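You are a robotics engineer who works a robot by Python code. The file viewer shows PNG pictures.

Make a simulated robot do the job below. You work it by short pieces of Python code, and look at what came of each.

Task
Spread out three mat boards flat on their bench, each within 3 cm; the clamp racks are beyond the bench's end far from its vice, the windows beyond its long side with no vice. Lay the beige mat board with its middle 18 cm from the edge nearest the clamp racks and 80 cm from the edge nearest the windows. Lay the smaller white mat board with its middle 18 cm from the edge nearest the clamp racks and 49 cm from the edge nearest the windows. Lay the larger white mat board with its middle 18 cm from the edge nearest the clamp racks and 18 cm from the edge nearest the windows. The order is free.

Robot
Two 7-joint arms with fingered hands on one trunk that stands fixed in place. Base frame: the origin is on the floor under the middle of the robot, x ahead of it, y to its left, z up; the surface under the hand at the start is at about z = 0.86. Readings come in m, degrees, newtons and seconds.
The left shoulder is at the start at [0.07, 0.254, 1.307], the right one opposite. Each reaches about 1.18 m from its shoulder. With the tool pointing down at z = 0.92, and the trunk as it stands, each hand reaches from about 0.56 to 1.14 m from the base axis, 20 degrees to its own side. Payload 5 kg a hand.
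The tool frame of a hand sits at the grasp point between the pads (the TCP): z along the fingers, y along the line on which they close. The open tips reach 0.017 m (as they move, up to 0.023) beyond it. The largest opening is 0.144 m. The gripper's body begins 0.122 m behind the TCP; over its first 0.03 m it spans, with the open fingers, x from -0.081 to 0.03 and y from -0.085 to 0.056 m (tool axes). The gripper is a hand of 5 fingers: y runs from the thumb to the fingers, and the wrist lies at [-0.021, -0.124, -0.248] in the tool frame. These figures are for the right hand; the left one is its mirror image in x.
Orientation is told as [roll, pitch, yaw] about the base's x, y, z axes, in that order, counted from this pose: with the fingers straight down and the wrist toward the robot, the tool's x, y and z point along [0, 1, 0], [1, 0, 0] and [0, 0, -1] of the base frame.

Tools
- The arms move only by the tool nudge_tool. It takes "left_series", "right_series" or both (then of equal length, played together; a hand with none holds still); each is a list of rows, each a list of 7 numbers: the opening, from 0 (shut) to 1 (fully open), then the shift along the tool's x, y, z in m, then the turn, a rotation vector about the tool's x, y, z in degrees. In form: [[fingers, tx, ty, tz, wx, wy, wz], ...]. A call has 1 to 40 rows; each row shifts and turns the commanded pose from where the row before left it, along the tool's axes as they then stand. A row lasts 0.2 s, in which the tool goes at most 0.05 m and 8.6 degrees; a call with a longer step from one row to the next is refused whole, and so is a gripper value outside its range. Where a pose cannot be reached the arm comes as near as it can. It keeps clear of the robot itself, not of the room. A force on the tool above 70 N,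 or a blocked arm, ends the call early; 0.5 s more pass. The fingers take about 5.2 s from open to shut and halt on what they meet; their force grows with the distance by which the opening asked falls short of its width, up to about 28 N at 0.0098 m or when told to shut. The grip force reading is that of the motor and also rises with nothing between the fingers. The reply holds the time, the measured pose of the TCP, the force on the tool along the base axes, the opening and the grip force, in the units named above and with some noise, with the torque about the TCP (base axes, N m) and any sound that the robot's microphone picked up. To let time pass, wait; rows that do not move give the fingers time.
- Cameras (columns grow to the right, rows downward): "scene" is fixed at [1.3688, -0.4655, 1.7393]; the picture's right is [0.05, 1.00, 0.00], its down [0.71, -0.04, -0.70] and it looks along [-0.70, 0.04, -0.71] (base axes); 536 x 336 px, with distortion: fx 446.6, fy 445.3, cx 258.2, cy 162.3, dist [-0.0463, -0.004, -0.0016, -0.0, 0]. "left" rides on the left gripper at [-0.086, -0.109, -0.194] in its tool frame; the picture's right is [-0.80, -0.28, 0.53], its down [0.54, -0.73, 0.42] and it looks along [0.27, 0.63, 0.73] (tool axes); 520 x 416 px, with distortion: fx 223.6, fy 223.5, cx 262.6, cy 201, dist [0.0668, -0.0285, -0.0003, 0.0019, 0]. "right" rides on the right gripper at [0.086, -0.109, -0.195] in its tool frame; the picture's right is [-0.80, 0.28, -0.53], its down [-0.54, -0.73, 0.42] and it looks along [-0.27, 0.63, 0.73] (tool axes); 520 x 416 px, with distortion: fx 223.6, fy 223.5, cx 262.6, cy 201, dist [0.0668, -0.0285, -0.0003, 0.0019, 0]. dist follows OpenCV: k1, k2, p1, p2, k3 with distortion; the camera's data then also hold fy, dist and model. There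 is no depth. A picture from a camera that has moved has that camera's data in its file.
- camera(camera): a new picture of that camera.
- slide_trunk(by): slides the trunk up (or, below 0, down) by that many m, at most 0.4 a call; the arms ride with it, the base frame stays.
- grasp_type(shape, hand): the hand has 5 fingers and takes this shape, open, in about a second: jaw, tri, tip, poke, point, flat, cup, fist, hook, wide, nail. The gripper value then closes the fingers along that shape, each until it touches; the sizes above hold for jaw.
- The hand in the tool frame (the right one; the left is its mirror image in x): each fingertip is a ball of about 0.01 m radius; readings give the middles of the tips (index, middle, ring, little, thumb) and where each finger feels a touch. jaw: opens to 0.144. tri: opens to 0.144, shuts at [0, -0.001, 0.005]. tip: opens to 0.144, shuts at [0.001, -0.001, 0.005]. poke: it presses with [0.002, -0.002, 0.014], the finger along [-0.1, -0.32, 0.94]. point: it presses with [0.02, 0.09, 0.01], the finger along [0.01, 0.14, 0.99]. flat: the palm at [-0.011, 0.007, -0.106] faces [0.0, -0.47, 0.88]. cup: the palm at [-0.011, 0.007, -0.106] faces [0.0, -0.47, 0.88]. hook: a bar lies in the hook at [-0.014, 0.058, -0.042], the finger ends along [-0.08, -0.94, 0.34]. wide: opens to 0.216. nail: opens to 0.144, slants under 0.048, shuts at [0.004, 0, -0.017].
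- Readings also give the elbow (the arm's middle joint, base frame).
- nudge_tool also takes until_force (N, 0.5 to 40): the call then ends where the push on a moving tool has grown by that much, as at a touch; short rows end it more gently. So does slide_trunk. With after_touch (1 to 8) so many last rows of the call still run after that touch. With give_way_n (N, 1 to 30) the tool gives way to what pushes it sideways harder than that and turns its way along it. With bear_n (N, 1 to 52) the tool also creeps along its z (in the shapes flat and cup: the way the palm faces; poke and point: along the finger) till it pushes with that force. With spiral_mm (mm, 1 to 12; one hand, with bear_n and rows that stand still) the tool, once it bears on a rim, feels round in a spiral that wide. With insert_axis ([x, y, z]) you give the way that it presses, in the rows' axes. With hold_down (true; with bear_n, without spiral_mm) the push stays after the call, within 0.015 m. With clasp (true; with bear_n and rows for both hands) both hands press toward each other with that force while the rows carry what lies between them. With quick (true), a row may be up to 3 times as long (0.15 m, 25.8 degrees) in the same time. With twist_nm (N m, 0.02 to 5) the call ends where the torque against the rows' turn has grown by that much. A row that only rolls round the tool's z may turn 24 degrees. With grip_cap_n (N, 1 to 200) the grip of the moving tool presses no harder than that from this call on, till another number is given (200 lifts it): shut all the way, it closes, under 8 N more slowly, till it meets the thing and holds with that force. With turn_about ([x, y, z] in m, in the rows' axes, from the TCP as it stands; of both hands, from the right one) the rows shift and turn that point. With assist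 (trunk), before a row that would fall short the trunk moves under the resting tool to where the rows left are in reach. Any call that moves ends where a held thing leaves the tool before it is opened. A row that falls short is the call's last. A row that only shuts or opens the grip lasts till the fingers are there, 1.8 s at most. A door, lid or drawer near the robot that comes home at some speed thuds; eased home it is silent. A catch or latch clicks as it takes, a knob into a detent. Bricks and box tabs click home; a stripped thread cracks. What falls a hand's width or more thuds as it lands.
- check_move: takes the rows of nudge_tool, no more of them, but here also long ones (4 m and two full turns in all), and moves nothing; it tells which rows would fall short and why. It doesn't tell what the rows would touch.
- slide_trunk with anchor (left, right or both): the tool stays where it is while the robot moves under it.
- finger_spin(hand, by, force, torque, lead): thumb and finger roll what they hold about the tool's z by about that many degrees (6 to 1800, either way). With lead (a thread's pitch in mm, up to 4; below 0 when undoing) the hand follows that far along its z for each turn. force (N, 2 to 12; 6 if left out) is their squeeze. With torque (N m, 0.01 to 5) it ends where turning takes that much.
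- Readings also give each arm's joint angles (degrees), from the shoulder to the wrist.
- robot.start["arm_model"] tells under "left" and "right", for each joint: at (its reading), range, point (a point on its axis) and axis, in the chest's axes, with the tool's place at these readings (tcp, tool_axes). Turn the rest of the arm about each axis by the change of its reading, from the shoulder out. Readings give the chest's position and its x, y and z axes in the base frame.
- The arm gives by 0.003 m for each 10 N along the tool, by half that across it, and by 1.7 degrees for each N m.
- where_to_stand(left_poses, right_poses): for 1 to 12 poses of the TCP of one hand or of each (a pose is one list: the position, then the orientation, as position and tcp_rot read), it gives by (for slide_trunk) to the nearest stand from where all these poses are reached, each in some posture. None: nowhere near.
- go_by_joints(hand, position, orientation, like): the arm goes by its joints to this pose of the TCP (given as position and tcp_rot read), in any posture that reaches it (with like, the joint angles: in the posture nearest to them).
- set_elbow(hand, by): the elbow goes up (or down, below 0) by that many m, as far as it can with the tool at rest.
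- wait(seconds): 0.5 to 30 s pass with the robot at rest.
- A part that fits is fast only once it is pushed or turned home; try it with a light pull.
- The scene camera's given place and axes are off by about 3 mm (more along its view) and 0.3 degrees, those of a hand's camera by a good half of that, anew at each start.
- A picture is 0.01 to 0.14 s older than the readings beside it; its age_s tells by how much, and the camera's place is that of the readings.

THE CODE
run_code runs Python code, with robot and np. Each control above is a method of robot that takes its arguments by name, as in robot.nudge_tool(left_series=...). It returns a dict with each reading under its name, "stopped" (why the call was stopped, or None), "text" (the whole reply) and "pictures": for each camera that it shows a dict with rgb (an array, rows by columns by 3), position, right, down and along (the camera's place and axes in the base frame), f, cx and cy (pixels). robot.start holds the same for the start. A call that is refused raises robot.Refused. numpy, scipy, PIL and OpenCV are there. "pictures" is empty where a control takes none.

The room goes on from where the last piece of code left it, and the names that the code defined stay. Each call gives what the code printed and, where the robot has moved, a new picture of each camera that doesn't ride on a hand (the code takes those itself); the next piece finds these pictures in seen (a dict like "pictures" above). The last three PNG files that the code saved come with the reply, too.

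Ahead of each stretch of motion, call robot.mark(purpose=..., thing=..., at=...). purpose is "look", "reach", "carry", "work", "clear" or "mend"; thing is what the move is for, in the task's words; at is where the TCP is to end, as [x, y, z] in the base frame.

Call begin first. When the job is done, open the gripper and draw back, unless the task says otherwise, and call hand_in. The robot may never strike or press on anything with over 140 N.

Request:
begin()

```text
The code runs in /workdir/runs/start0.
t: 0.0
left_position: [0.8247, -0.099, 1.2021]
left_tcp_rot: [0.0, 0.0, 0.0]
left_ft_force: [0.6, -0.1, 0.1]
left_torque: [0.04, 0.01, 0.01]
left_gripper_width: 0.1438
left_grip_force: 0.1
left_shape: jaw
left_fingertips: [[-0.0094, 0.0806, 0.0052], [0.0158, 0.0817, 0.0059], [0.0384, 0.0825, 0.0003], [0.0612, 0.0798, -0.0262], [-0.0004, -0.0828, 0.0033]]
left_joint angles: [66.4, -7.9, -33.4, 83.3, 10.5, -111.6, 36.9]
left_elbow: [0.5046, 0.1701, 1.1439]
right_position: [0.4694, -0.6591, 1.0258]
right_tcp_rot: [0.0, 0.1, 0.0]
right_ft_force: [0.1, -0.1, -0.6]
right_torque: [0.02, -0.02, -0.02]
right_gripper_width: 0.1438
right_grip_force: 0.0
right_shape: jaw
right_fingertips: [[0.0084, 0.082, 0.0043], [-0.0155, 0.0823, 0.0058], [-0.039, 0.0829, -0.0003], [-0.0606, 0.0807, -0.0265], [0.0002, -0.083, 0.0028]]
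right_joint angles: [-37.3, 56.1, 56.6, 121.5, 71.6, -77.5, 2.1]
right_elbow: [-0.0571, -0.6567, 1.1071]
trunk travel left (down, up): [-0.404, 0.536]
chest position: [0.0057, -0.0044, 1.3064]
chest axes: [[1.0, 0.0, -0.0044], [0.0, 1.0, 0.0034], [0.0044, -0.0034, 1.0]]
at 0 s; pictures: scene
```

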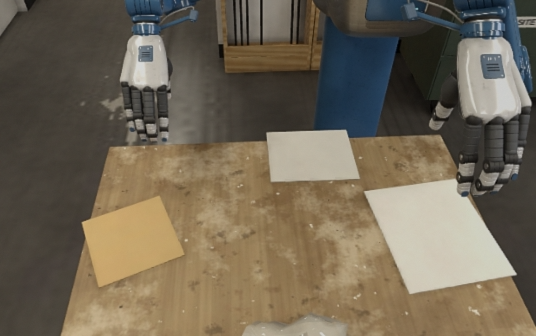

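```python
from PIL import Image
import cv2, json
print({k:v for k,v in robot.start.items() if k not in('pictures','text')})
P={}
for c in ['scene','left','right']:
    r=robot.camera(camera=c)
    p=r['pictures'][c]; P[c]=p
    print(c,{k:v for k,v in p.items() if k!='rgb'})
    im=Image.fromarray(p['rgb']); im=im.resize((im.width*3 if c=='scene' else im.width*2,im.height*3 if c=='scene' else im.height*2),Image.LANCZOS); im.save(f'{c}0.png')
```

```text
{'stopped': None, 't': 0.0, 'left_position': [0.8247, -0.099, 1.2021], 'left_tcp_rot': [0.0, 0.0, 0.0], 'left_ft_force': [0.6, -0.1, 0.1], 'left_torque': [0.04, 0.01, 0.01], 'left_gripper_width': 0.1438, 'left_grip_force': 0.1, 'left_shape': 'jaw', 'left_fingertips': [[-0.0094, 0.0806, 0.0052], [0.0158, 0.0817, 0.0059], [0.0384, 0.0825, 0.0003], [0.0612, 0.0798, -0.0262], [-0.0004, -0.0828, 0.0033]], 'left_joint angles': [66.4, -7.9, -33.4, 83.3, 10.5, -111.6, 36.9], 'left_elbow': [0.5046, 0.1701, 1.1439], 'right_position': [0.4694, -0.6591, 1.0258], 'right_tcp_rot': [0.0, 0.1, 0.0], 'right_ft_force': [0.1, -0.1, -0.6], 'right_torque': [0.02, -0.02, -0.02], 'right_gripper_width': 0.1438, 'right_grip_force': 0.0, 'right_shape': 'jaw', 'right_fingertips': [[0.0084, 0.082, 0.0043], [-0.0155, 0.0823, 0.0058], [-0.039, 0.0829, -0.0003], [-0.0606, 0.0807, -0.0265], [0.0002, -0.083, 0.0028]], 'right_joint angles': [-37.3, 56.1, 56.6, 121.5, 71.6, -77.5, 2.1], 'right_elbow': [-0.0571, -0.6567, 1.1071], 'trunk travel left (down, up)': [-0.404, 0.536], 'chest position': [0.0057, -0.0044, 1.3064], 'chest axes': [[1.0, 0.0, -0.0044], [0.0, 1.0, 0.0034], [0.0044, -0.0034, 1.0]], 'arm_model': {'left': {'at': [66.41, -7.88, -33.35, 83.28, 10.52, -111.63, 36.94], 'range': [[-66.0, 170.0], [-23.0, 147.0], [-147.0, 147.0], [2.0, 144.0], [-164.0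, 164.0], [-115.0, 115.0], [-172.0, 172.0]], 'point': [[0.0643, 0.1761, 0.0001], [0.0643, 0.2581, -0.0001], [0.192, 0.2387, -0.0552], [0.4991, 0.1743, -0.1555], [0.5804, 0.0951, -0.0692], [0.6881, -0.0678, 0.1503], [0.7215, -0.068, 0.1066]], 'axis': [[0.0, -1.0, 0.0034], [0.3962, 0.0031, 0.9181], [-0.9095, 0.1384, 0.392], [-0.323, -0.829, -0.4567], [-0.3664, 0.5544, -0.7473], [-0.4769, -0.8015, -0.3608], [-0.6077, 0.004, 0.7942]], 'slides': [False, False, False, False, False, False, False], 'tcp': [0.8142, -0.0904, -0.0969], 'tool_axes': [[-0.0004, 1.0, -0.0054], [1.0, 0.0005, 0.0074], [0.0074, -0.0054, -1.0]]}, 'right': {'at': [-37.35, 56.15, 56.64, 121.46, 71.58, -77.49, 2.06], 'range': [[-66.0, 170.0], [-23.0, 147.0], [-147.0, 147.0], [2.0, 144.0], [-164.0, 164.0], [-115.0, 115.0], [-172.0, 172.0]], 'point': [[0.0643, -0.1673, 0.0013], [0.0643, -0.2493, 0.0016], [0.0171, -0.3661, -0.0604], [-0.0629, -0.655, -0.1972], [0.0681, -0.6832, -0.1482], [0.3343, -0.6721, -0.0246], [0.3678, -0.6723, -0.0683]], 'axis': [[0.0, -1.0, 0.0034], [-0.7976, 0.002, 0.6032], [-0.336, -0.832, -0.4415], [-0.3908, -0.3034, 0.8691], [0.9064, 0.038, 0.4208], [0.029, -0.9992, 0.0278], [0.6078, -0.0045, -0.794]], 'slides': [False, False, False, False, False, False, False], 'tcp': [0.4605, -0.6522, -0.272], 'tool_axes': [[-0.0005, 1.0, -0.006], [1.0, 0.0005, 0.0076], [0.0076, -0.006, -1.0]]}}}
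scene {'position': array([ 1.3688, -0.4655,  1.7393]), 'right': array([0.0535, 0.9986, 0.    ]), 'down': array([ 0.7095, -0.038 , -0.7036]), 'along': array([-0.7026,  0.0376, -0.7106]), 'f': 446.6, 'cx': 258.2, 'cy': 162.3, 'fy': 445.3, 'dist': array([-0.0463, -0.004 , -0.0016, -0.    ,  0.    ]), 'model': 'radial', 'age_s': 0.121}
left {'position': array([ 0.7159, -0.1843,  1.3968]), 'right': array([-0.2834, -0.7969, -0.5335]), 'down': array([-0.7273,  0.5412, -0.422 ]), 'along': array([ 0.625 ,  0.2685, -0.7331]), 'f': 223.6, 'cx': 262.6, 'cy': 201.0, 'fy': 223.5, 'dist': array([ 0.0668, -0.0285, -0.0003,  0.0019,  0.    ]), 'model': 'radial', 'age_s': 0.046}
right {'position': array([ 0.3613, -0.5739,  1.2197]), 'right': array([ 0.2847, -0.7965,  0.5333]), 'down': array([-0.7262, -0.5425, -0.4224]), 'along': array([ 0.6258, -0.267 , -0.733 ]), 'f': 223.6, 'cx': 262.6, 'cy': 201.0, 'fy': 223.5, 'dist': array([ 0.0668, -0.0285, -0.0003,  0.0019,  0.    ]), 'model': 'radial', 'age_s': 0.032}
at 0 s; pictures: scene0.png, left0.png, right0.png
```

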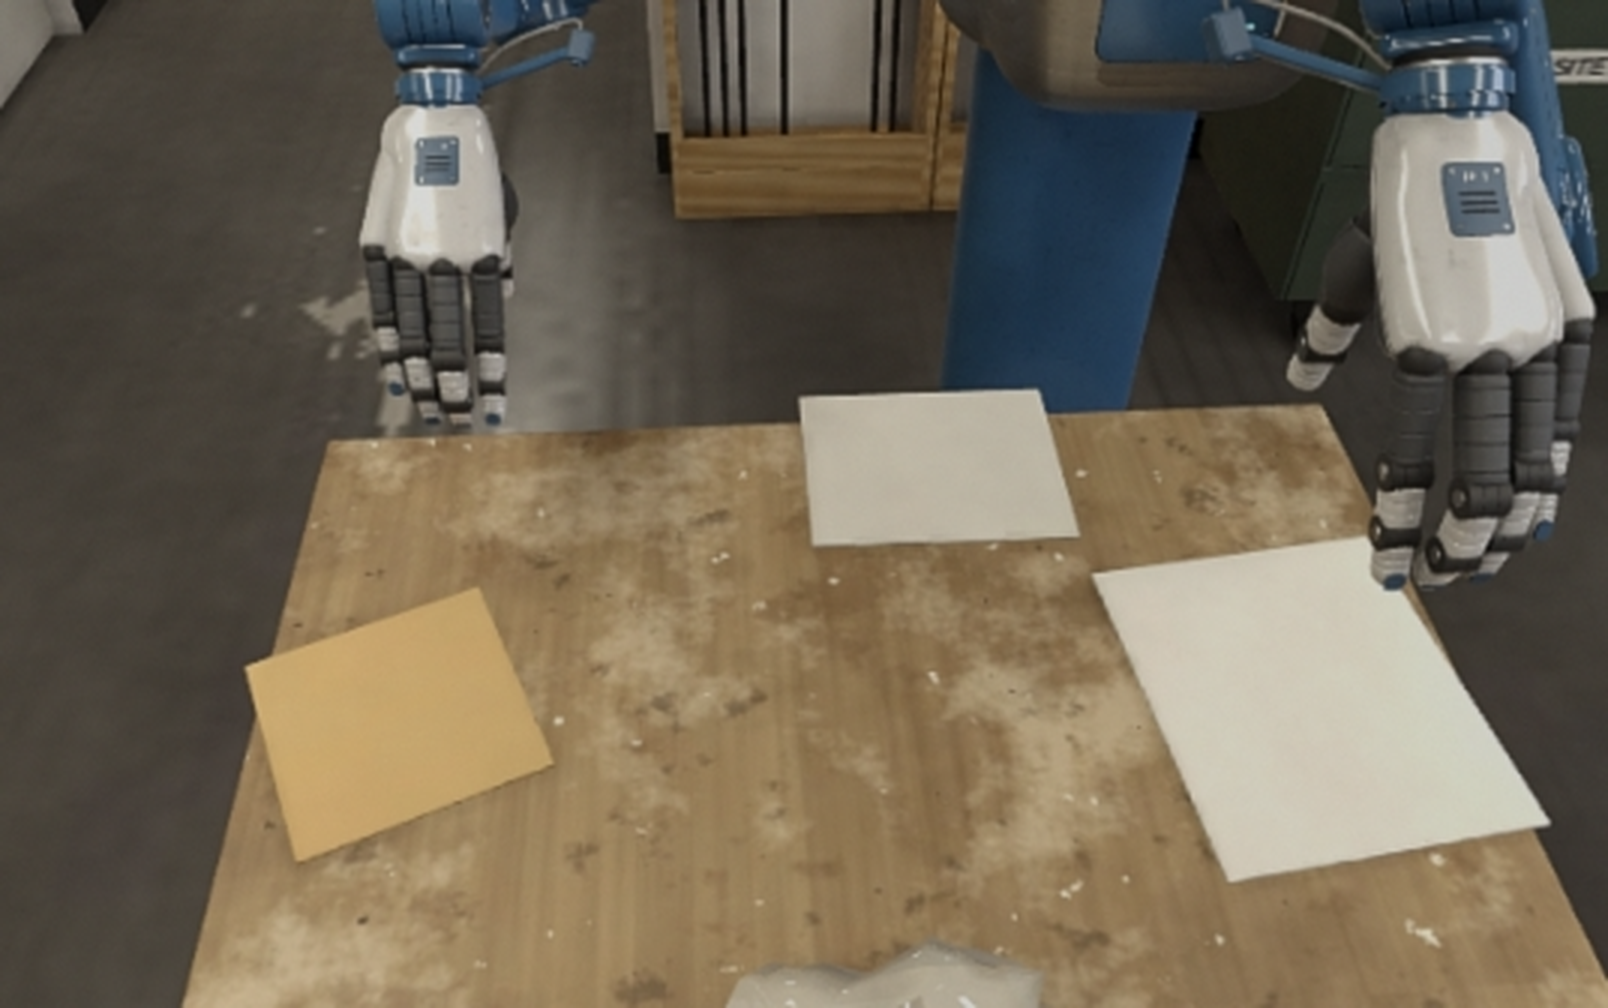

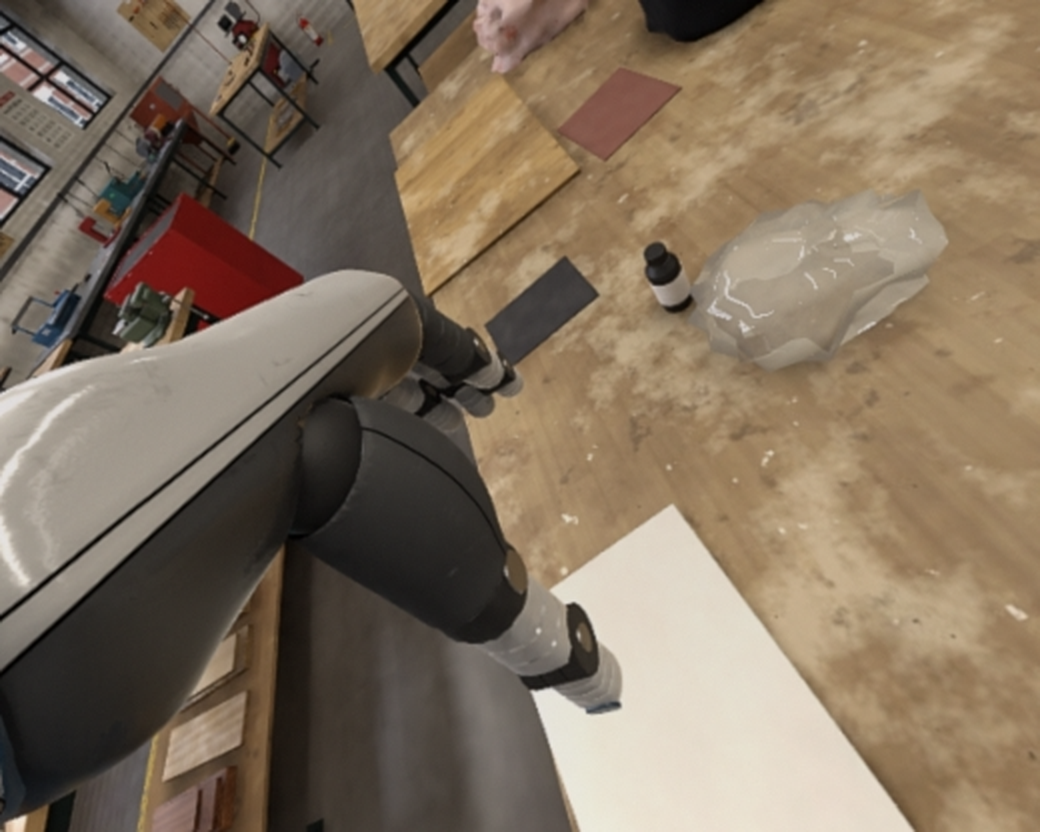

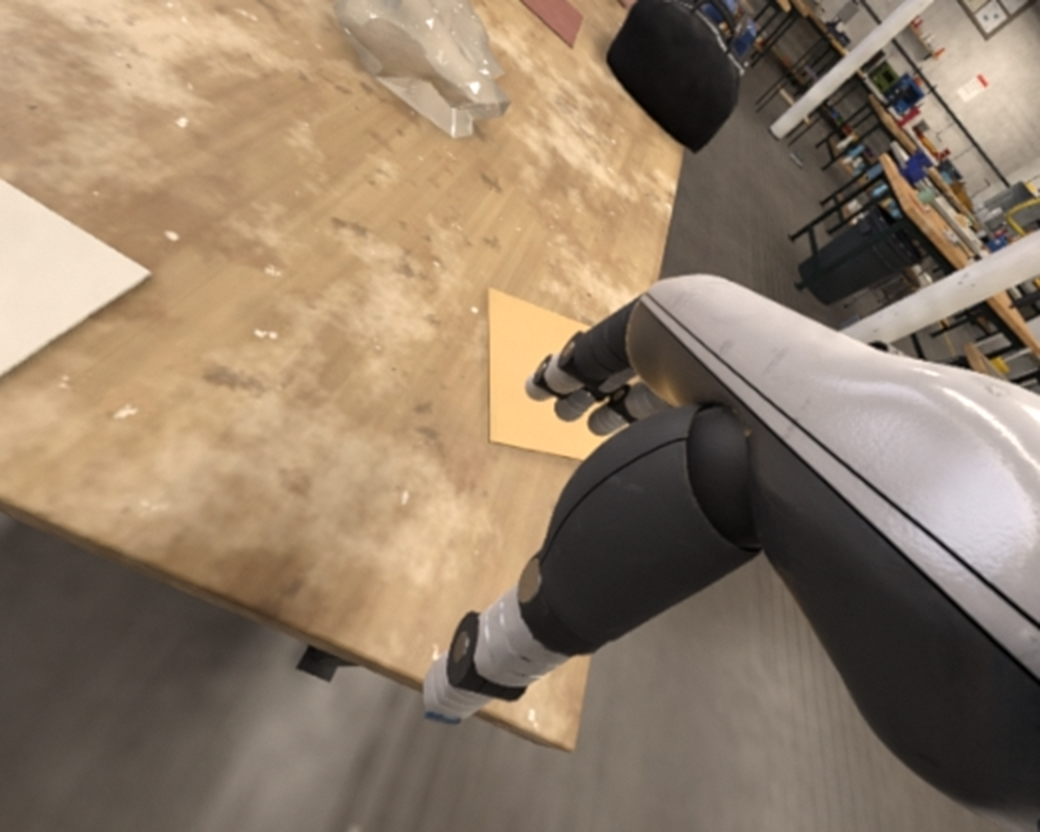

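```python
def K(p): return np.array([[p['f'],0,p['cx']],[0,p.get('fy',p['f']),p['cy']],[0,0,1.]])
def ray(p,uv):
    uv=np.array(uv,float).reshape(-1,1,2)
    n=cv2.undistortPointsIter(uv,K(p),np.array(p['dist'],float),None,None,(3,100,1e-9)).reshape(-1,2)
    return n[:,:1]*np.array(p['right'])+n[:,1:]*np.array(p['down'])+np.array(p['along'])
def bp(p,uv,z=0.86):
    d=ray(p,uv); o=np.array(p['position'])
    return o+d*((z-o[2])/d[:,2:3])
def proj(p,X):
    X=np.array(X,float).reshape(-1,3)-np.array(p['position'])
    C=np.stack([X@np.array(p['right']),X@np.array(p['down']),X@np.array(p['along'])],1)
    uv,_=cv2.projectPoints(C,np.zeros(3),np.zeros(3),K(p),np.array(p['dist'],float))
    return uv.reshape(-1,2)
np.set_printoptions(precision=4,suppress=True)
s=P['scene']
def S3(a): return (np.array(a,float)+0.5)/3-0.5
def S2(a): return (np.array(a,float)+0.5)/2-0.5
for n,a in dict(bench=[[329,441],[1322,404],[183,1005],[1606,975]],beige=[[246,667],[478,588],[553,764],[297,861]],small=[[799,397],[1038,389],[1078,536],[813,546]],large=[[1092,574],[1372,536],[1550,824],[1229,881]]).items():
    X=bp(s,S3(a)); print(n,X,X.mean(0),np.linalg.norm(X-np.roll(X,1,0),axis=1))
print('right cam', bp(P['right'],S2([[575,750],[0,497],[683,150],[489,288],[489,441],[151,272]])))
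print('left cam', bp(P['left'],S2([[673,505],[390,135],[470,430]])))
def ortho(p,z=0.86,x0=0.2,x1=1.6,y0=-1.0,y1=0.4,res=0.0015):
    xs=np.arange(x1,x0,-res); ys=np.arange(y1,y0,-res)
    Y,X=np.meshgrid(ys,xs)
    W=np.stack([X,Y,np.full_like(X,z)],-1).reshape(-1,3)
    uv=proj(p,W)
    D=W-np.array(p['position']); dz=D@np.array(p['along']); rr=np.hypot(D@np.array(p['right']),D@np.array(p['down']))/np.maximum(dz,1e-6)
    uv[(dz<=0)|(rr>1.6)]=-10
    uv=uv.reshape(X.shape+(2,)).astype(np.float32)
    return cv2.remap(p['rgb'],uv[...,0],uv[...,1],cv2.INTER_CUBIC)
Image.fromarray(ortho(s)).save('o_s.png')
Image.fromarray(np.hstack([ortho(P['left'],x1=3.0,res=0.003),ortho(P['right'],x1=3.0,res=0.003)])).save('o_h.png')
Image.fromarray(P['right']['rgb'][0:160,260:520]).resize((1300,800),Image.LANCZOS).save('rz.png')
```

```text
bench [[ 0.4132 -0.8445  0.86  ]
 [ 0.4115  0.1291  0.86  ]
 [ 0.9716 -0.8457  0.86  ]
 [ 1.0065  0.1296  0.86  ]] [ 0.7007 -0.3579  0.86  ] [1.1406 0.9736 1.1242 0.9759]
beige [[ 0.6839 -0.8646  0.86  ]
 [ 0.6074 -0.6817  0.86  ]
 [ 0.7897 -0.606   0.86  ]
 [ 0.8648 -0.7882  0.86  ]] [ 0.7364 -0.7351  0.86  ] [0.1963 0.1983 0.1973 0.1971]
small [[ 0.3738 -0.389   0.86  ]
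 [ 0.3744 -0.1499  0.86  ]
 [ 0.5746 -0.1523  0.86  ]
 [ 0.5737 -0.3898  0.86  ]] [ 0.4741 -0.2702  0.86  ] [0.1999 0.2392 0.2002 0.2375]
large [[ 0.6199 -0.1496  0.86  ]
 [ 0.5897  0.1137  0.86  ]
 [ 0.8874  0.143   0.86  ]
 [ 0.9167 -0.114   0.86  ]] [ 0.7534 -0.0017  0.86  ] [0.2989 0.265  0.2992 0.2587]
right cam [[ 0.4001 -0.849   0.86  ]
 [ 0.3998 -0.4405  0.86  ]
 [ 1.634  -0.8467  0.86  ]
 [ 0.7848 -0.608   0.86  ]
 [ 0.6001 -0.6838  0.86  ]
 [ 0.5671 -0.3902  0.86  ]]
left cam [[ 0.9128 -0.1137  0.86  ]
 [ 2.5759  0.1254  0.86  ]
 [ 1.193   0.1265  0.86  ]]
at 0 s; pictures: o_s.png, o_h.png, rz.png
```

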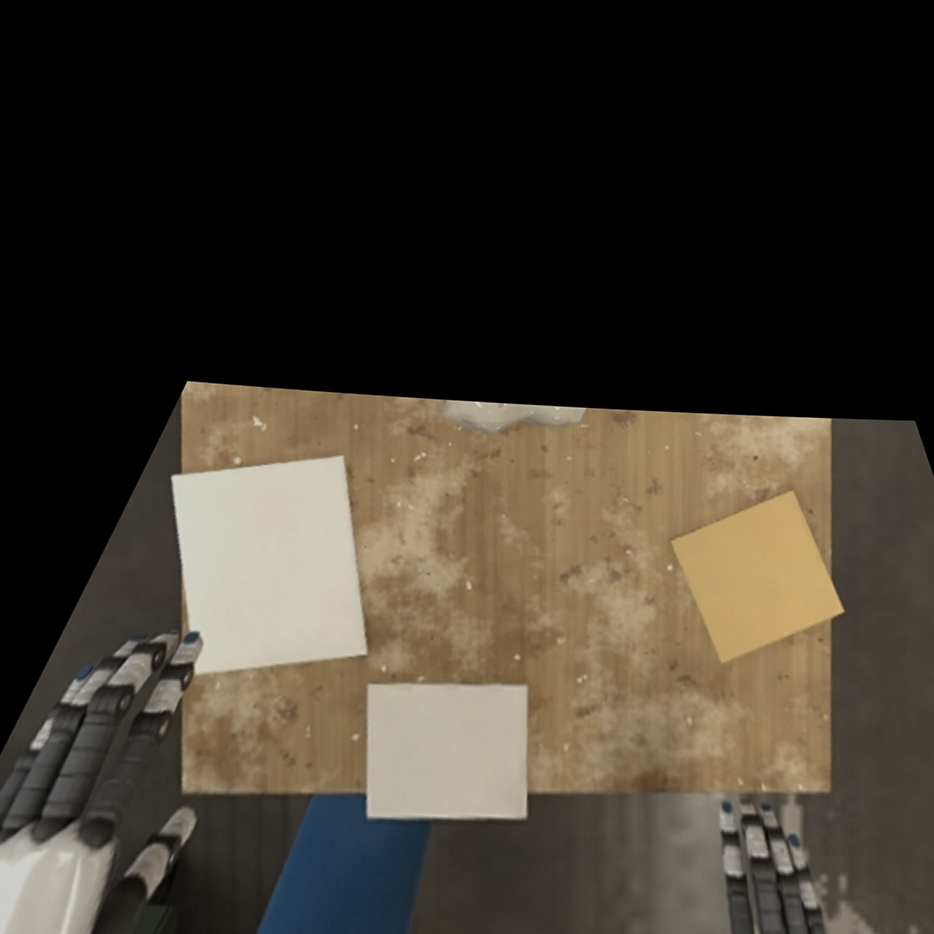

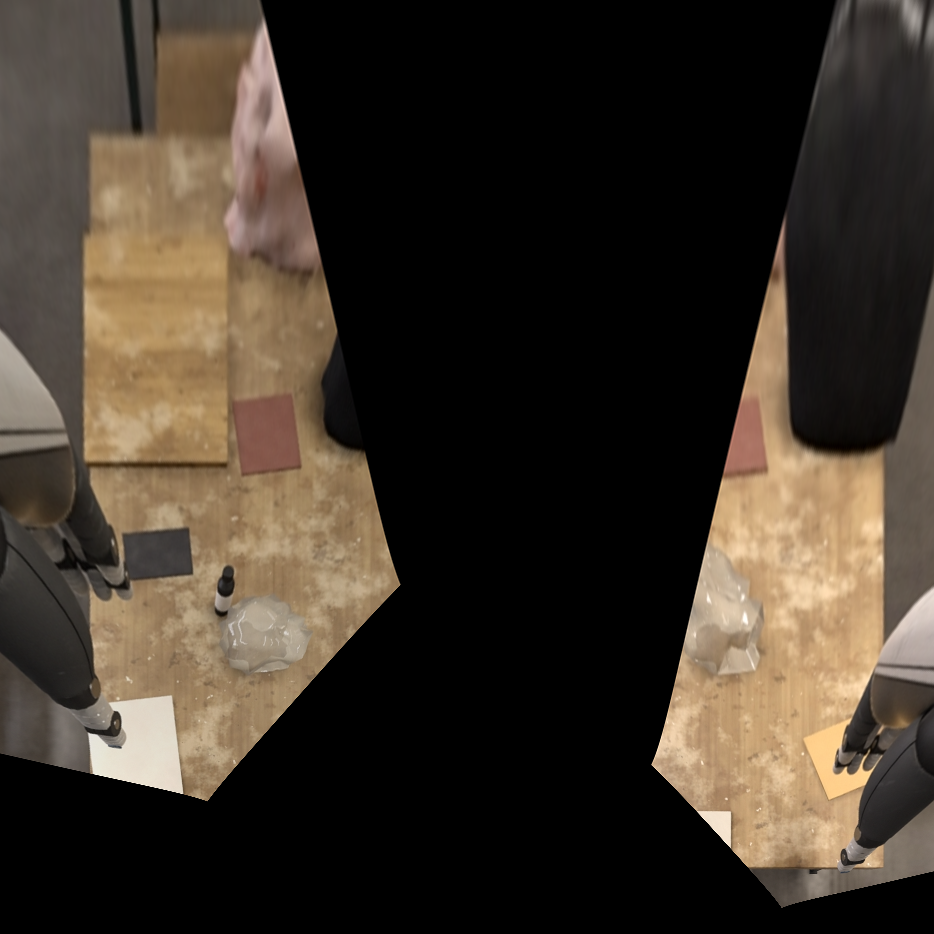

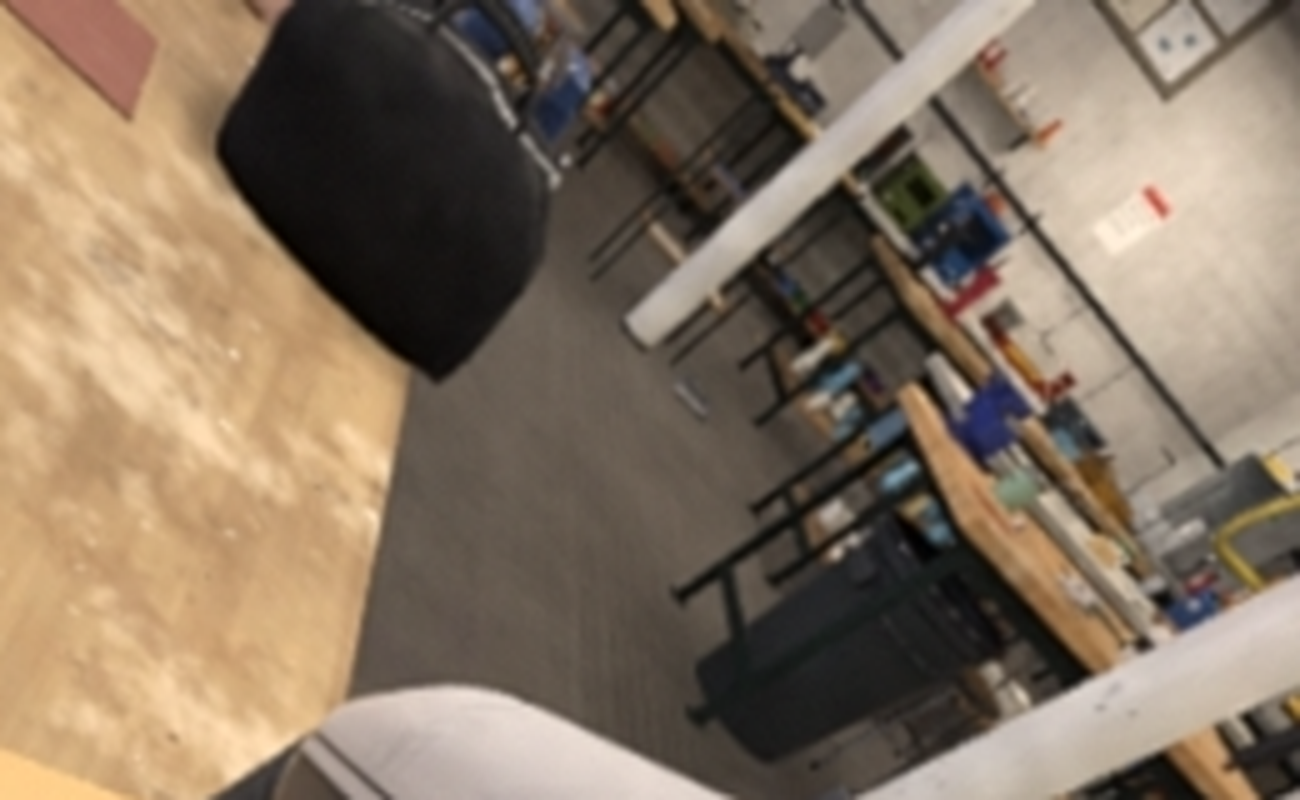

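```python
from scipy.spatial.transform import Rotation as Rot, Slerp
from scipy.ndimage import map_coordinates, gaussian_filter1d
R0=np.array([[0,1,0],[1,0,0],[0,0,-1.]]).T
def Rm(rpy): return Rot.from_euler('xyz',rpy,degrees=True).as_matrix()@R0
def avgpic(c,n=6):
    ps=[robot.camera(camera=c)['pictures'][c] for _ in range(n)]
    p=dict(ps[-1]); p['rgb']=np.mean([q['rgb'] for q in ps],0).round().astype(np.uint8); return p
def edge(p,A,B,z,t0=0.1,t1=0.9,w=4,n=40):
    img=p['rgb'].astype(float); pts=[]
    A=np.r_[A[:2],z];B=np.r_[B[:2],z]
    for t in np.linspace(t0,t1,n):
        u,u2=proj(p,[A+(B-A)*t,A+(B-A)*(t+0.01)])
        if not(w<u[0]<img.shape[1]-w and w<u[1]<img.shape[0]-w): continue
        d=(u2-u)/np.linalg.norm(u2-u); nn=np.array([-d[1],d[0]])
        ss=np.arange(-w,w+.01,0.1); q=u+ss[:,None]*nn
        pr=np.stack([map_coordinates(img[...,k],[q[:,1],q[:,0]],order=1) for k in range(3)],1)
        g=np.linalg.norm(gaussian_filter1d(pr,6,axis=0,order=1,mode='nearest'),axis=1)
        pts.append(q[g.argmax()])
    X=bp(p,pts,z)[:,:2]; keep=np.ones(len(X),bool)
    for _ in range(5):
        c=X[keep].mean(0); nrm=np.linalg.svd(X[keep]-c)[2][1]; e=np.abs((X-c)@nrm); keep=e<max(2*np.median(e),0.0004)
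    return c,nrm
def quad(p,C,z,rng=None,w=4):
    L=[edge(p,C[i],C[(i+1)%4],z,*(rng[i] if rng else (0.1,0.9)),w=w) for i in range(4)]
    return np.array([np.linalg.solve(np.array([L[i-1][1],L[i][1]]),[L[i-1][0]@L[i-1][1],L[i][0]@L[i][1]]) for i in range(4)])
s=avgpic('scene'); s0=s
Q={}
for n,a in dict(beige=[[246,667],[478,588],[553,764],[297,861]],small=[[799,397],[1038,389],[1078,536],[813,546]],large=[[1092,574],[1372,536],[1550,824],[1229,881]]).items():
    q=quad(s,bp(s,S3(a)),0.86,[(0.2,0.85)]*4); Q[n]=q; print(n,q.mean(0),np.linalg.norm(q-np.roll(q,1,0),axis=1))
print('near',edge(s,[0.412,-0.84],[0.412,-0.41],0.86,0.5,0.95),edge(s,[0.412,-0.14],[0.412,0.12],0.86))
print('win',edge(s,[0.42,0.129],[0.52,0.129],0.86),edge(s,[0.9,0.129],[1.0,0.129],0.86))
print('other',edge(s,[0.42,-0.845],[0.65,-0.845],0.86))
def rows_path(p0,rpy0,g0,way):
    # way: list of (pos,rpy,g), one per row
    rows=[];p=np.array(p0,float);R=Rm(rpy0)
    for q,rpy,g in way:
        R2=Rm(rpy); rows.append([float(g)]+list(map(float,R.T@(np.array(q)-p)))+list(map(float,Rot.from_matrix(R.T@R2).as_rotvec(degrees=True))))
        p=np.array(q,float);R=R2
    return rows
st=robot.start
Z=[0,0,0]
rw=rows_path(st['right_position'],st['right_tcp_rot'],1,[([0.732,-0.73,0.92],Z,.6),([0.732,-0.73,0.88],Z,.6),([0.587,-0.667,0.88],Z,.6),([0.587,-0.667,0.93],Z,.6),([0.49,-0.27,0.93],Z,.6),([0.49,-0.27,0.88],Z,.6),([0.607,-0.362,0.88],Z,.6),([0.607,-0.362,0.95],Z,.6)])
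print(robot.check_move(right_series=rw)['text'])
lw=rows_path(st['left_position'],st['left_tcp_rot'],1,[([0.77,0,0.92],Z,1),([0.77,0,0.88],Z,1),([0.607,-0.052,0.88],Z,1),([0.607,-0.052,0.95],Z,1)])
print(robot.check_move(left_series=lw)['text'])
r_=avgpic('right')
Image.fromarray(r_['rgb'][80:240,0:320]).resize((1280,640),Image.LANCZOS).save('rz.png')
```

```text
beige [ 0.7358 -0.7356] [0.199  0.2    0.1983 0.1983]
small [ 0.4737 -0.2698] [0.1982 0.2398 0.2033 0.2395]
large [ 0.7529 -0.0032] [0.3004 0.2599 0.2999 0.2605]
near (array([ 0.4114, -0.5245]), array([-1.    , -0.0002])) (array([ 0.4108, -0.0131]), array([1.    , 0.0002]))
win (array([0.4663, 0.1277]), array([ 0.0039, -1.    ])) (array([0.9502, 0.1285]), array([ 0.0017, -1.    ]))
other (array([ 0.5377, -0.8457]), array([-0.0001, -1.    ]))
right hand would fall short: row 5, 6 (row 5: joint 4 at its end (1 is at the shoulder); short by 0.058 m and 0.0 degrees; another posture of the arm reaches the last pose; with assist the robot looks for a place from which the rows are in reach)
right fingertips at the last pose, as now bent (base frame): [[0.687, -0.352, 0.947], [0.688, -0.377, 0.946], [0.689, -0.4, 0.952], [0.686, -0.422, 0.978], [0.523, -0.361, 0.948]]
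every row is in reach
left fingertips at the last pose, as now bent (base frame): [[0.687, -0.059, 0.946], [0.688, -0.034, 0.945], [0.689, -0.011, 0.951], [0.686, 0.011, 0.977], [0.523, -0.05, 0.948]]
at 0 s; pictures: scene, rz.png
```

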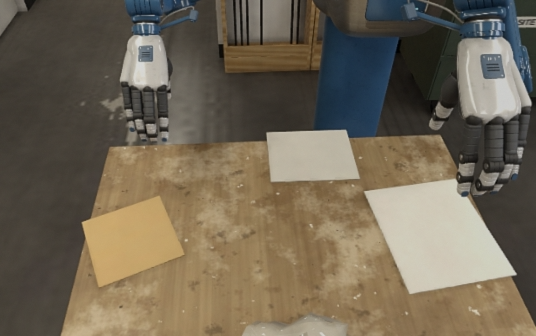

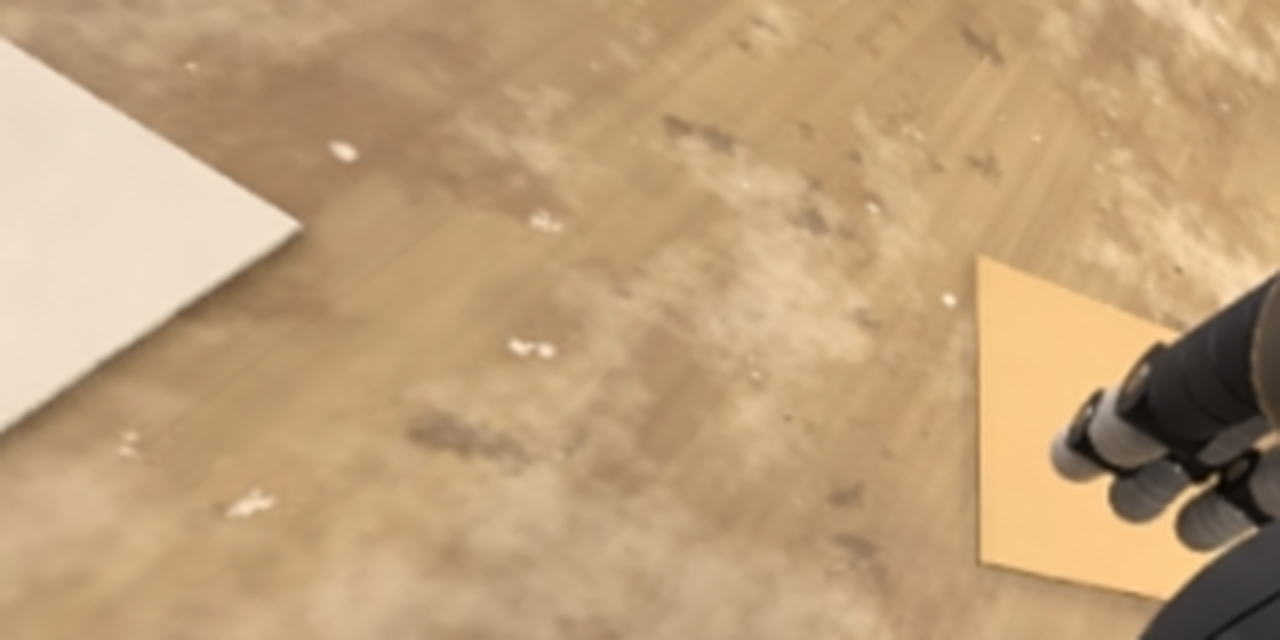

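```python
for yaw in (0,-20,-35):
    Y=[0,0,yaw]
    lw=rows_path(st['left_position'],st['left_tcp_rot'],1,[([0.495,-0.27,0.92],Y,1),([0.495,-0.27,0.88],Y,1),([0.612,-0.362,0.88],Y,1),([0.612,-0.362,0.93],Y,1),([0.75,0,0.92],Y,1),([0.75,0,0.88],Y,1),([0.587,-0.052,0.88],Y,1),([0.587,-0.052,0.95],Y,1)])
    print(yaw,robot.check_move(left_series=lw)['text'].split('\n')[0])
def bez(ctrl,t):
    c=[np.array(x,float) for x in ctrl]
    while len(c)>1: c=[a+(b-a)*t for a,b in zip(c[:-1],c[1:])]
    return c[0]
def smooth(p0,rpy0,ctrl,rpy1,g,n):
    way=[]
    for i in range(1,n+1):
        u=i/n; t=0.25*u+0.75*(3*u*u-2*u**3)
        way.append((bez([p0]+list(ctrl),t),np.array(rpy0,float)+(np.array(rpy1,float)-np.array(rpy0,float))*t,g))
    return rows_path(p0,rpy0,g,way)
tgt=[0.732,-0.729,0.90]
rows=smooth(st['right_position'],st['right_tcp_rot'],[[0.70,-0.72,1.0],tgt],[0,0.8,0],0.7,12)
print(robot.check_move(right_series=rows)['text'])
robot.mark(purpose='reach',thing='beige mat board',at=[0.732,-0.729,0.883])
r=robot.nudge_tool(right_series=rows); print(r['text'])
p=robot.camera(camera='right')['pictures']['right']; Image.fromarray(p['rgb']).resize((1040,832),Image.LANCZOS).save('r1.png')
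```

```text
0 every row is in reach
-20 every row is in reach
-35 every row is in reach
every row is in reach
right fingertips at the last pose, as now bent (base frame): [[0.812, -0.719, 0.896], [0.813, -0.744, 0.895], [0.814, -0.767, 0.901], [0.812, -0.789, 0.927], [0.648, -0.728, 0.9]]
t: 3.8
left_position: [0.8243, -0.0991, 1.2024]
left_tcp_rot: [0.0, 0.0, 0.0]
left_ft_force: [0.6, 0.8, 0.4]
left_torque: [-0.03, 0.01, 0.05]
left_gripper_width: 0.1438
left_grip_force: 0.1
left_shape: jaw
left_fingertips: [[-0.0094, 0.0806, 0.0052], [0.0158, 0.0817, 0.0059], [0.0384, 0.0825, 0.0003], [0.0612, 0.0798, -0.0262], [-0.0004, -0.0828, 0.0033]]
left_joint angles: [66.4, -7.9, -33.4, 83.6, 10.5, -111.9, 37.0]
left_elbow: [0.5046, 0.1701, 1.1439]
right_position: [0.7331, -0.7278, 0.9033]
right_tcp_rot: [0.0, 0.8, 0.3]
right_ft_force: [0.1, 0.4, 0.0]
right_torque: [0.04, 0.0, 0.0]
right_gripper_width: 0.1012
right_grip_force: 0.1
right_shape: jaw
right_fingertips: [[0.0079, 0.06, 0.0058], [-0.0164, 0.0604, 0.0056], [-0.0387, 0.0607, -0.0004], [-0.061, 0.0635, -0.019], [0.0005, -0.0607, 0.0043]]
right_joint angles: [-56.4, 110.7, 21.6, 78.5, 117.9, -21.5, -9.5]
right_elbow: [0.2364, -0.6875, 1.3773]
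right joints allow a turn about the tool's z of: [0.0, -10.0]
trunk travel left (down, up): [-0.404, 0.536]
chest position: [0.0082, -0.0045, 1.3066]
chest axes: [[1.0, 0.0, -0.0057], [0.0, 1.0, 0.0036], [0.0057, -0.0036, 1.0]]
at 4 s; pictures: scene, r1.png
```

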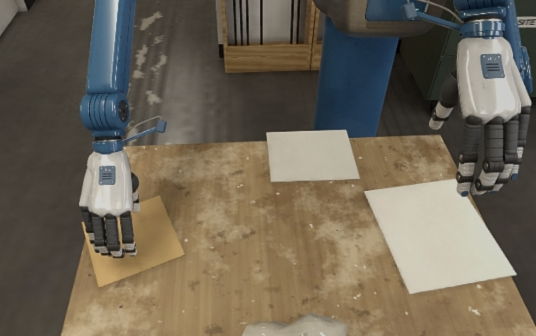

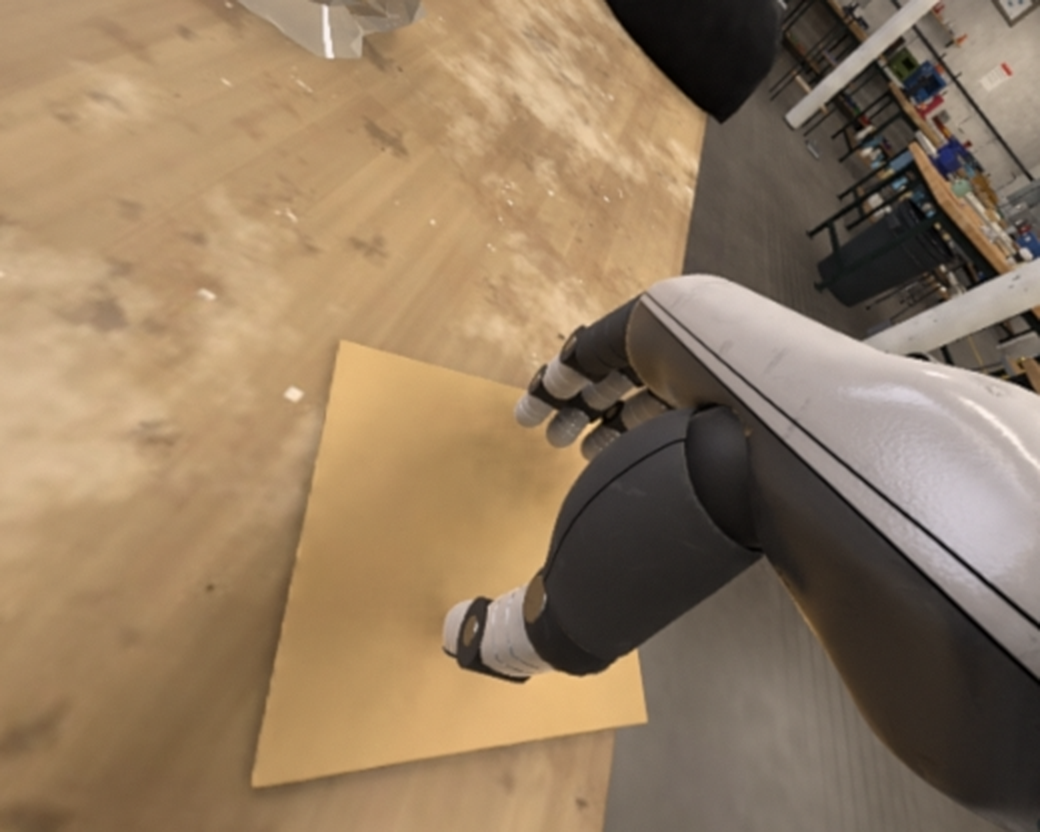

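```python
def tri(obs):
    A=np.zeros((3,3));b=np.zeros(3)
    for p_,uv in obs:
        d=ray(p_,uv)[0];d/=np.linalg.norm(d);M=np.eye(3)-np.outer(d,d);A+=M;b+=M@p_['position']
    return np.linalg.solve(A,b)
pr1=p
print(tri([(P['right'],S2([489,288])),(pr1,S2([339,339])),(s0,S3([553,764]))]),tri([(P['right'],S2([489,441])),(pr1,S2([251,787])),(s0,S3([478,588]))]))
print(bp(pr1,S2([[339,339],[251,787],[648,722]])))
def line(r,h,q,rpy1,g,n):
    p0=np.array(r[h+'_position']);a=np.array(r[h+'_tcp_rot'],float)
    return rows_path(p0,a,g,[(p0+(np.array(q)-p0)*i/n,a+(np.array(rpy1)-a)*min(1,2*i/n),g) for i in range(1,n+1)])
O=[0,-0.6,0]
print(robot.check_move(right_series=rows_path(r['right_position'],r['right_tcp_rot'],.7,[([0.732,-0.729,0.875],O,.7),([0.587,-0.667,0.875],O,.7)]))['text'])
robot.mark(purpose='reach',thing='beige mat board',at=[0.732,-0.729,0.876])
r=robot.nudge_tool(right_series=line(r,'right',[0.733,-0.728,0.865],O,0.7,10),until_force=3); print(r['text'])
```

```text
[ 0.7872 -0.6066  0.8571] [ 0.6005 -0.6843  0.8557]
[[ 0.7843 -0.6056  0.86  ]
 [ 0.5977 -0.6845  0.86  ]
 [ 0.676  -0.8723  0.86  ]]
every row is in reach
right fingertips at the last pose, as now bent (base frame): [[0.646, -0.659, 0.868], [0.645, -0.683, 0.868], [0.646, -0.706, 0.874], [0.649, -0.728, 0.893], [0.524, -0.666, 0.869]]
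t: 5.9
left_position: [0.8247, -0.0993, 1.2019]
left_tcp_rot: [0.0, 0.1, 0.0]
left_ft_force: [0.2, 0.0, -0.2]
left_torque: [-0.03, 0.05, -0.01]
left_gripper_width: 0.1438
left_grip_force: 0.1
left_shape: jaw
left_fingertips: [[-0.0094, 0.0806, 0.0052], [0.0158, 0.0817, 0.0059], [0.0384, 0.0825, 0.0003], [0.0612, 0.0798, -0.0262], [-0.0004, -0.0828, 0.0033]]
left_joint angles: [66.4, -7.9, -33.4, 83.5, 10.5, -111.9, 37.0]
left_elbow: [0.5046, 0.1701, 1.1439]
right_position: [0.7318, -0.7294, 0.8813]
right_tcp_rot: [0.2, -0.8, -0.1]
right_ft_force: [-0.9, 0.9, 1.2]
right_torque: [-0.04, -0.06, 0.04]
right_gripper_width: 0.1016
right_grip_force: 0.0
right_shape: jaw
right_fingertips: [[0.0079, 0.06, 0.0058], [-0.0161, 0.0614, 0.0062], [-0.0387, 0.0607, -0.0004], [-0.061, 0.0635, -0.019], [0.0005, -0.0607, 0.0043]]
right_touch: [-, [-0.0125, 0.0612, 0.0185], -, -, -]
right_joint angles: [-59.6, 110.2, 22.9, 78.5, 118.2, -17.8, -10.2]
right_elbow: [0.2363, -0.688, 1.3675]
right joints allow a turn about the tool's z of: [0.0, 0.0]
trunk travel left (down, up): [-0.404, 0.536]
chest position: [0.0083, -0.0045, 1.3066]
chest axes: [[1.0, 0.0, -0.0058], [0.0, 1.0, 0.0036], [0.0058, -0.0036, 1.0]]
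stopped in row 8 (right hand): the force on the tool changed by as much as was asked; the commanded pose now lies on the row's line, as far along as the tool got
at 6 s; pictures: scene
```

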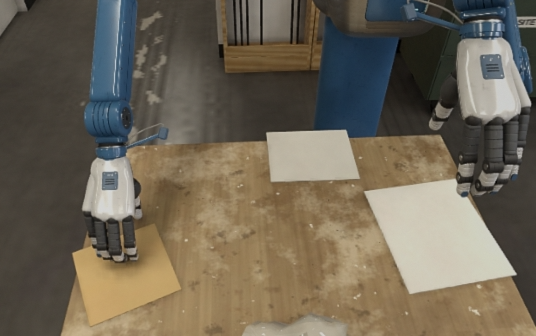

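```python
s=avgpic('scene',4); pr2=avgpic('right',3)
q=quad(s,bp(s,[[73,253],[155,225],[180,290],[90,324]]),0.86,[(0.75,0.95),(0.1,0.9),(0.1,0.9),(0.1,0.9)]); print(q,q.mean(0)); print(Q['beige'])
Image.fromarray(s['rgb']).resize((1608,1008),Image.LANCZOS).save('s.png')
Image.fromarray(pr2['rgb']).resize((1040,832),Image.LANCZOS).save('r1.png')
def tips(r,h): return np.array(r[h+'_position'])+np.array(r[h+'_fingertips'])@Rm(r[h+'_tcp_rot']).T
print(tips(r,'right'))
```

```text
[[ 0.7709 -0.87  ]
 [ 0.6948 -0.6851]
 [ 0.8775 -0.6072]
 [ 0.9544 -0.7903]] [ 0.8244 -0.7382]
[[ 0.6828 -0.8663]
 [ 0.6057 -0.6818]
 [ 0.7888 -0.6058]
 [ 0.8659 -0.7885]]
[[ 0.7919 -0.7216  0.8764]
 [ 0.7933 -0.7456  0.8759]
 [ 0.7924 -0.7682  0.8824]
 [ 0.7949 -0.7906  0.901 ]
 [ 0.6712 -0.7288  0.8762]]
at 6 s; pictures: s.png, r1.png
```

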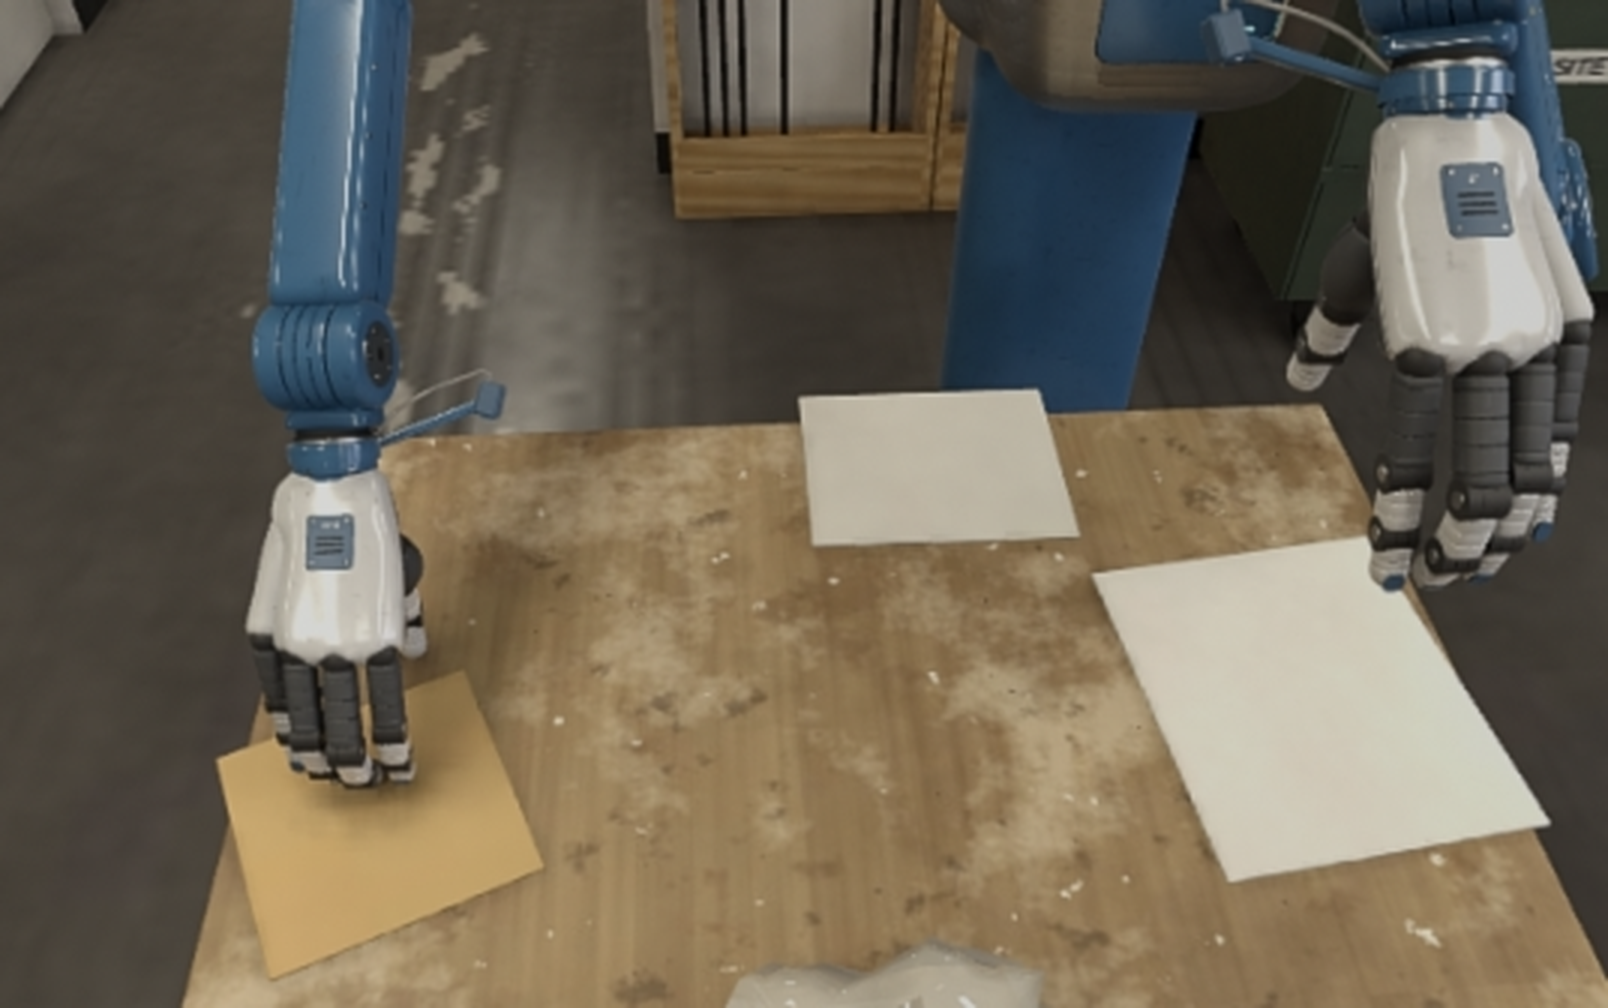

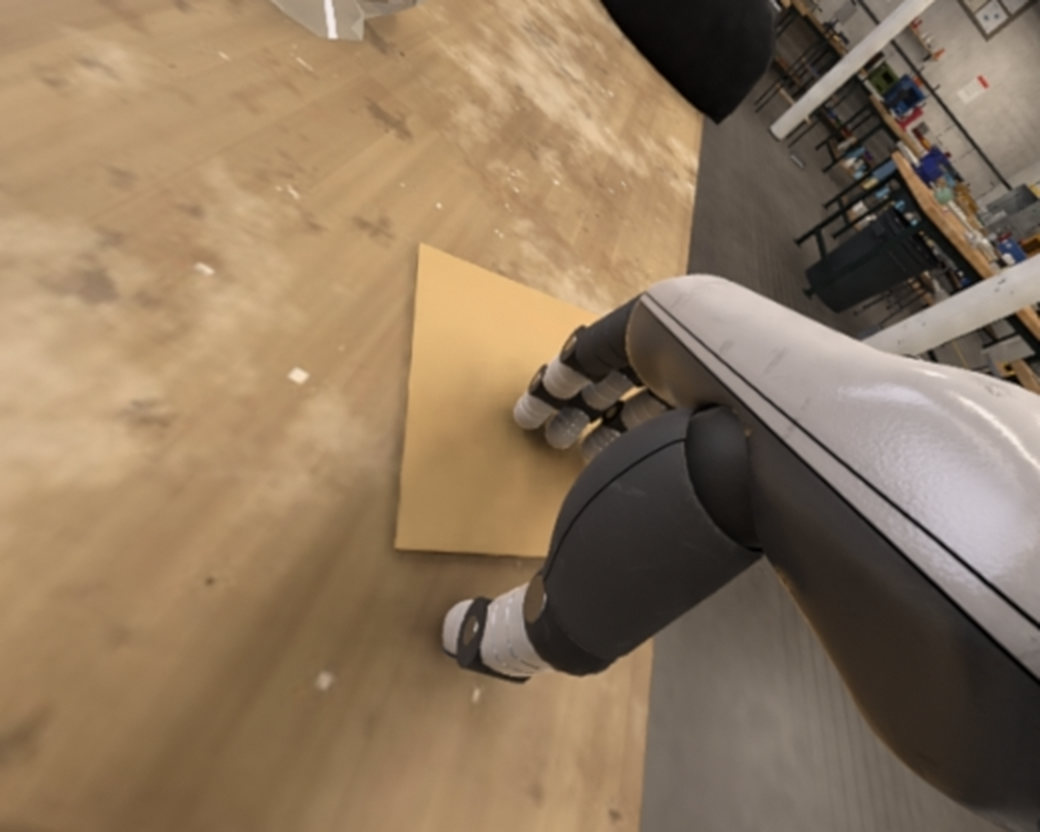

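```python
p0=np.array(r['right_position']);a0=np.array(r['right_tcp_rot'],float)
cp=np.array([-0.005,0.061,0.018]); c0=p0+Rm(a0)@cp
D=np.array([-0.235,0.066,0]); O=np.array([0,2.5,0.])
way=[]
for i,t in enumerate([0,0.01,0.04,0.09,0.15,0.21,0.26]):
    a=a0+(O-a0)*min(1,(i+1)/2); way.append((c0+D*t-Rm(a)@cp,a,0.7))
end=c0+D-Rm(O)@cp
ck=robot.check_move(right_series=rows_path(p0,a0,.7,way+[(end,O,.7)]))['text'];print(ck)
if ck.startswith('every'):
    robot.mark(purpose='carry',thing='beige mat board',at=list(map(float,end)))
    r=robot.nudge_tool(right_series=rows_path(p0,a0,.7,way),bear_n=5)
    def show(r,h): print('\n'.join(l for l in r['text'].split('\n') if not l.startswith(('left' if h=='right' else 'right','chest','trunk'))))
    show(r,'right')
    p=robot.camera(camera='right')['pictures']['right']; Image.fromarray(p['rgb']).resize((1040,832),Image.LANCZOS).save('r1.png')
```

```text
every row is in reach
right fingertips at the last pose, as now bent (base frame): [[0.557, -0.654, 0.875], [0.558, -0.678, 0.875], [0.558, -0.701, 0.881], [0.562, -0.722, 0.9], [0.436, -0.661, 0.883]]
t: 7.8
right_position: [0.6739, -0.7115, 0.883]
right_tcp_rot: [-0.1, 1.8, 0.0]
right_ft_force: [1.6, -1.3, 3.7]
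right_torque: [-0.04, -0.26, -0.04]
right_gripper_width: 0.1012
right_grip_force: 0.0
right_shape: jaw
right_fingertips: [[0.0079, 0.06, 0.0058], [-0.0149, 0.0587, 0.006], [-0.0387, 0.0607, -0.0004], [-0.061, 0.0635, -0.019], [-0.0002, -0.0626, 0.0037]]
right_touch: [-, [-0.0105, 0.059, 0.018], -, -, -]
right_joint angles: [-43.8, 107.7, 7.4, 88.2, 105.1, -18.4, 2.3]
right_elbow: [0.1985, -0.6981, 1.3899]
right joints allow a turn about the tool's z of: [0.0, 0.0]
at 8 s; pictures: scene, r1.png
```

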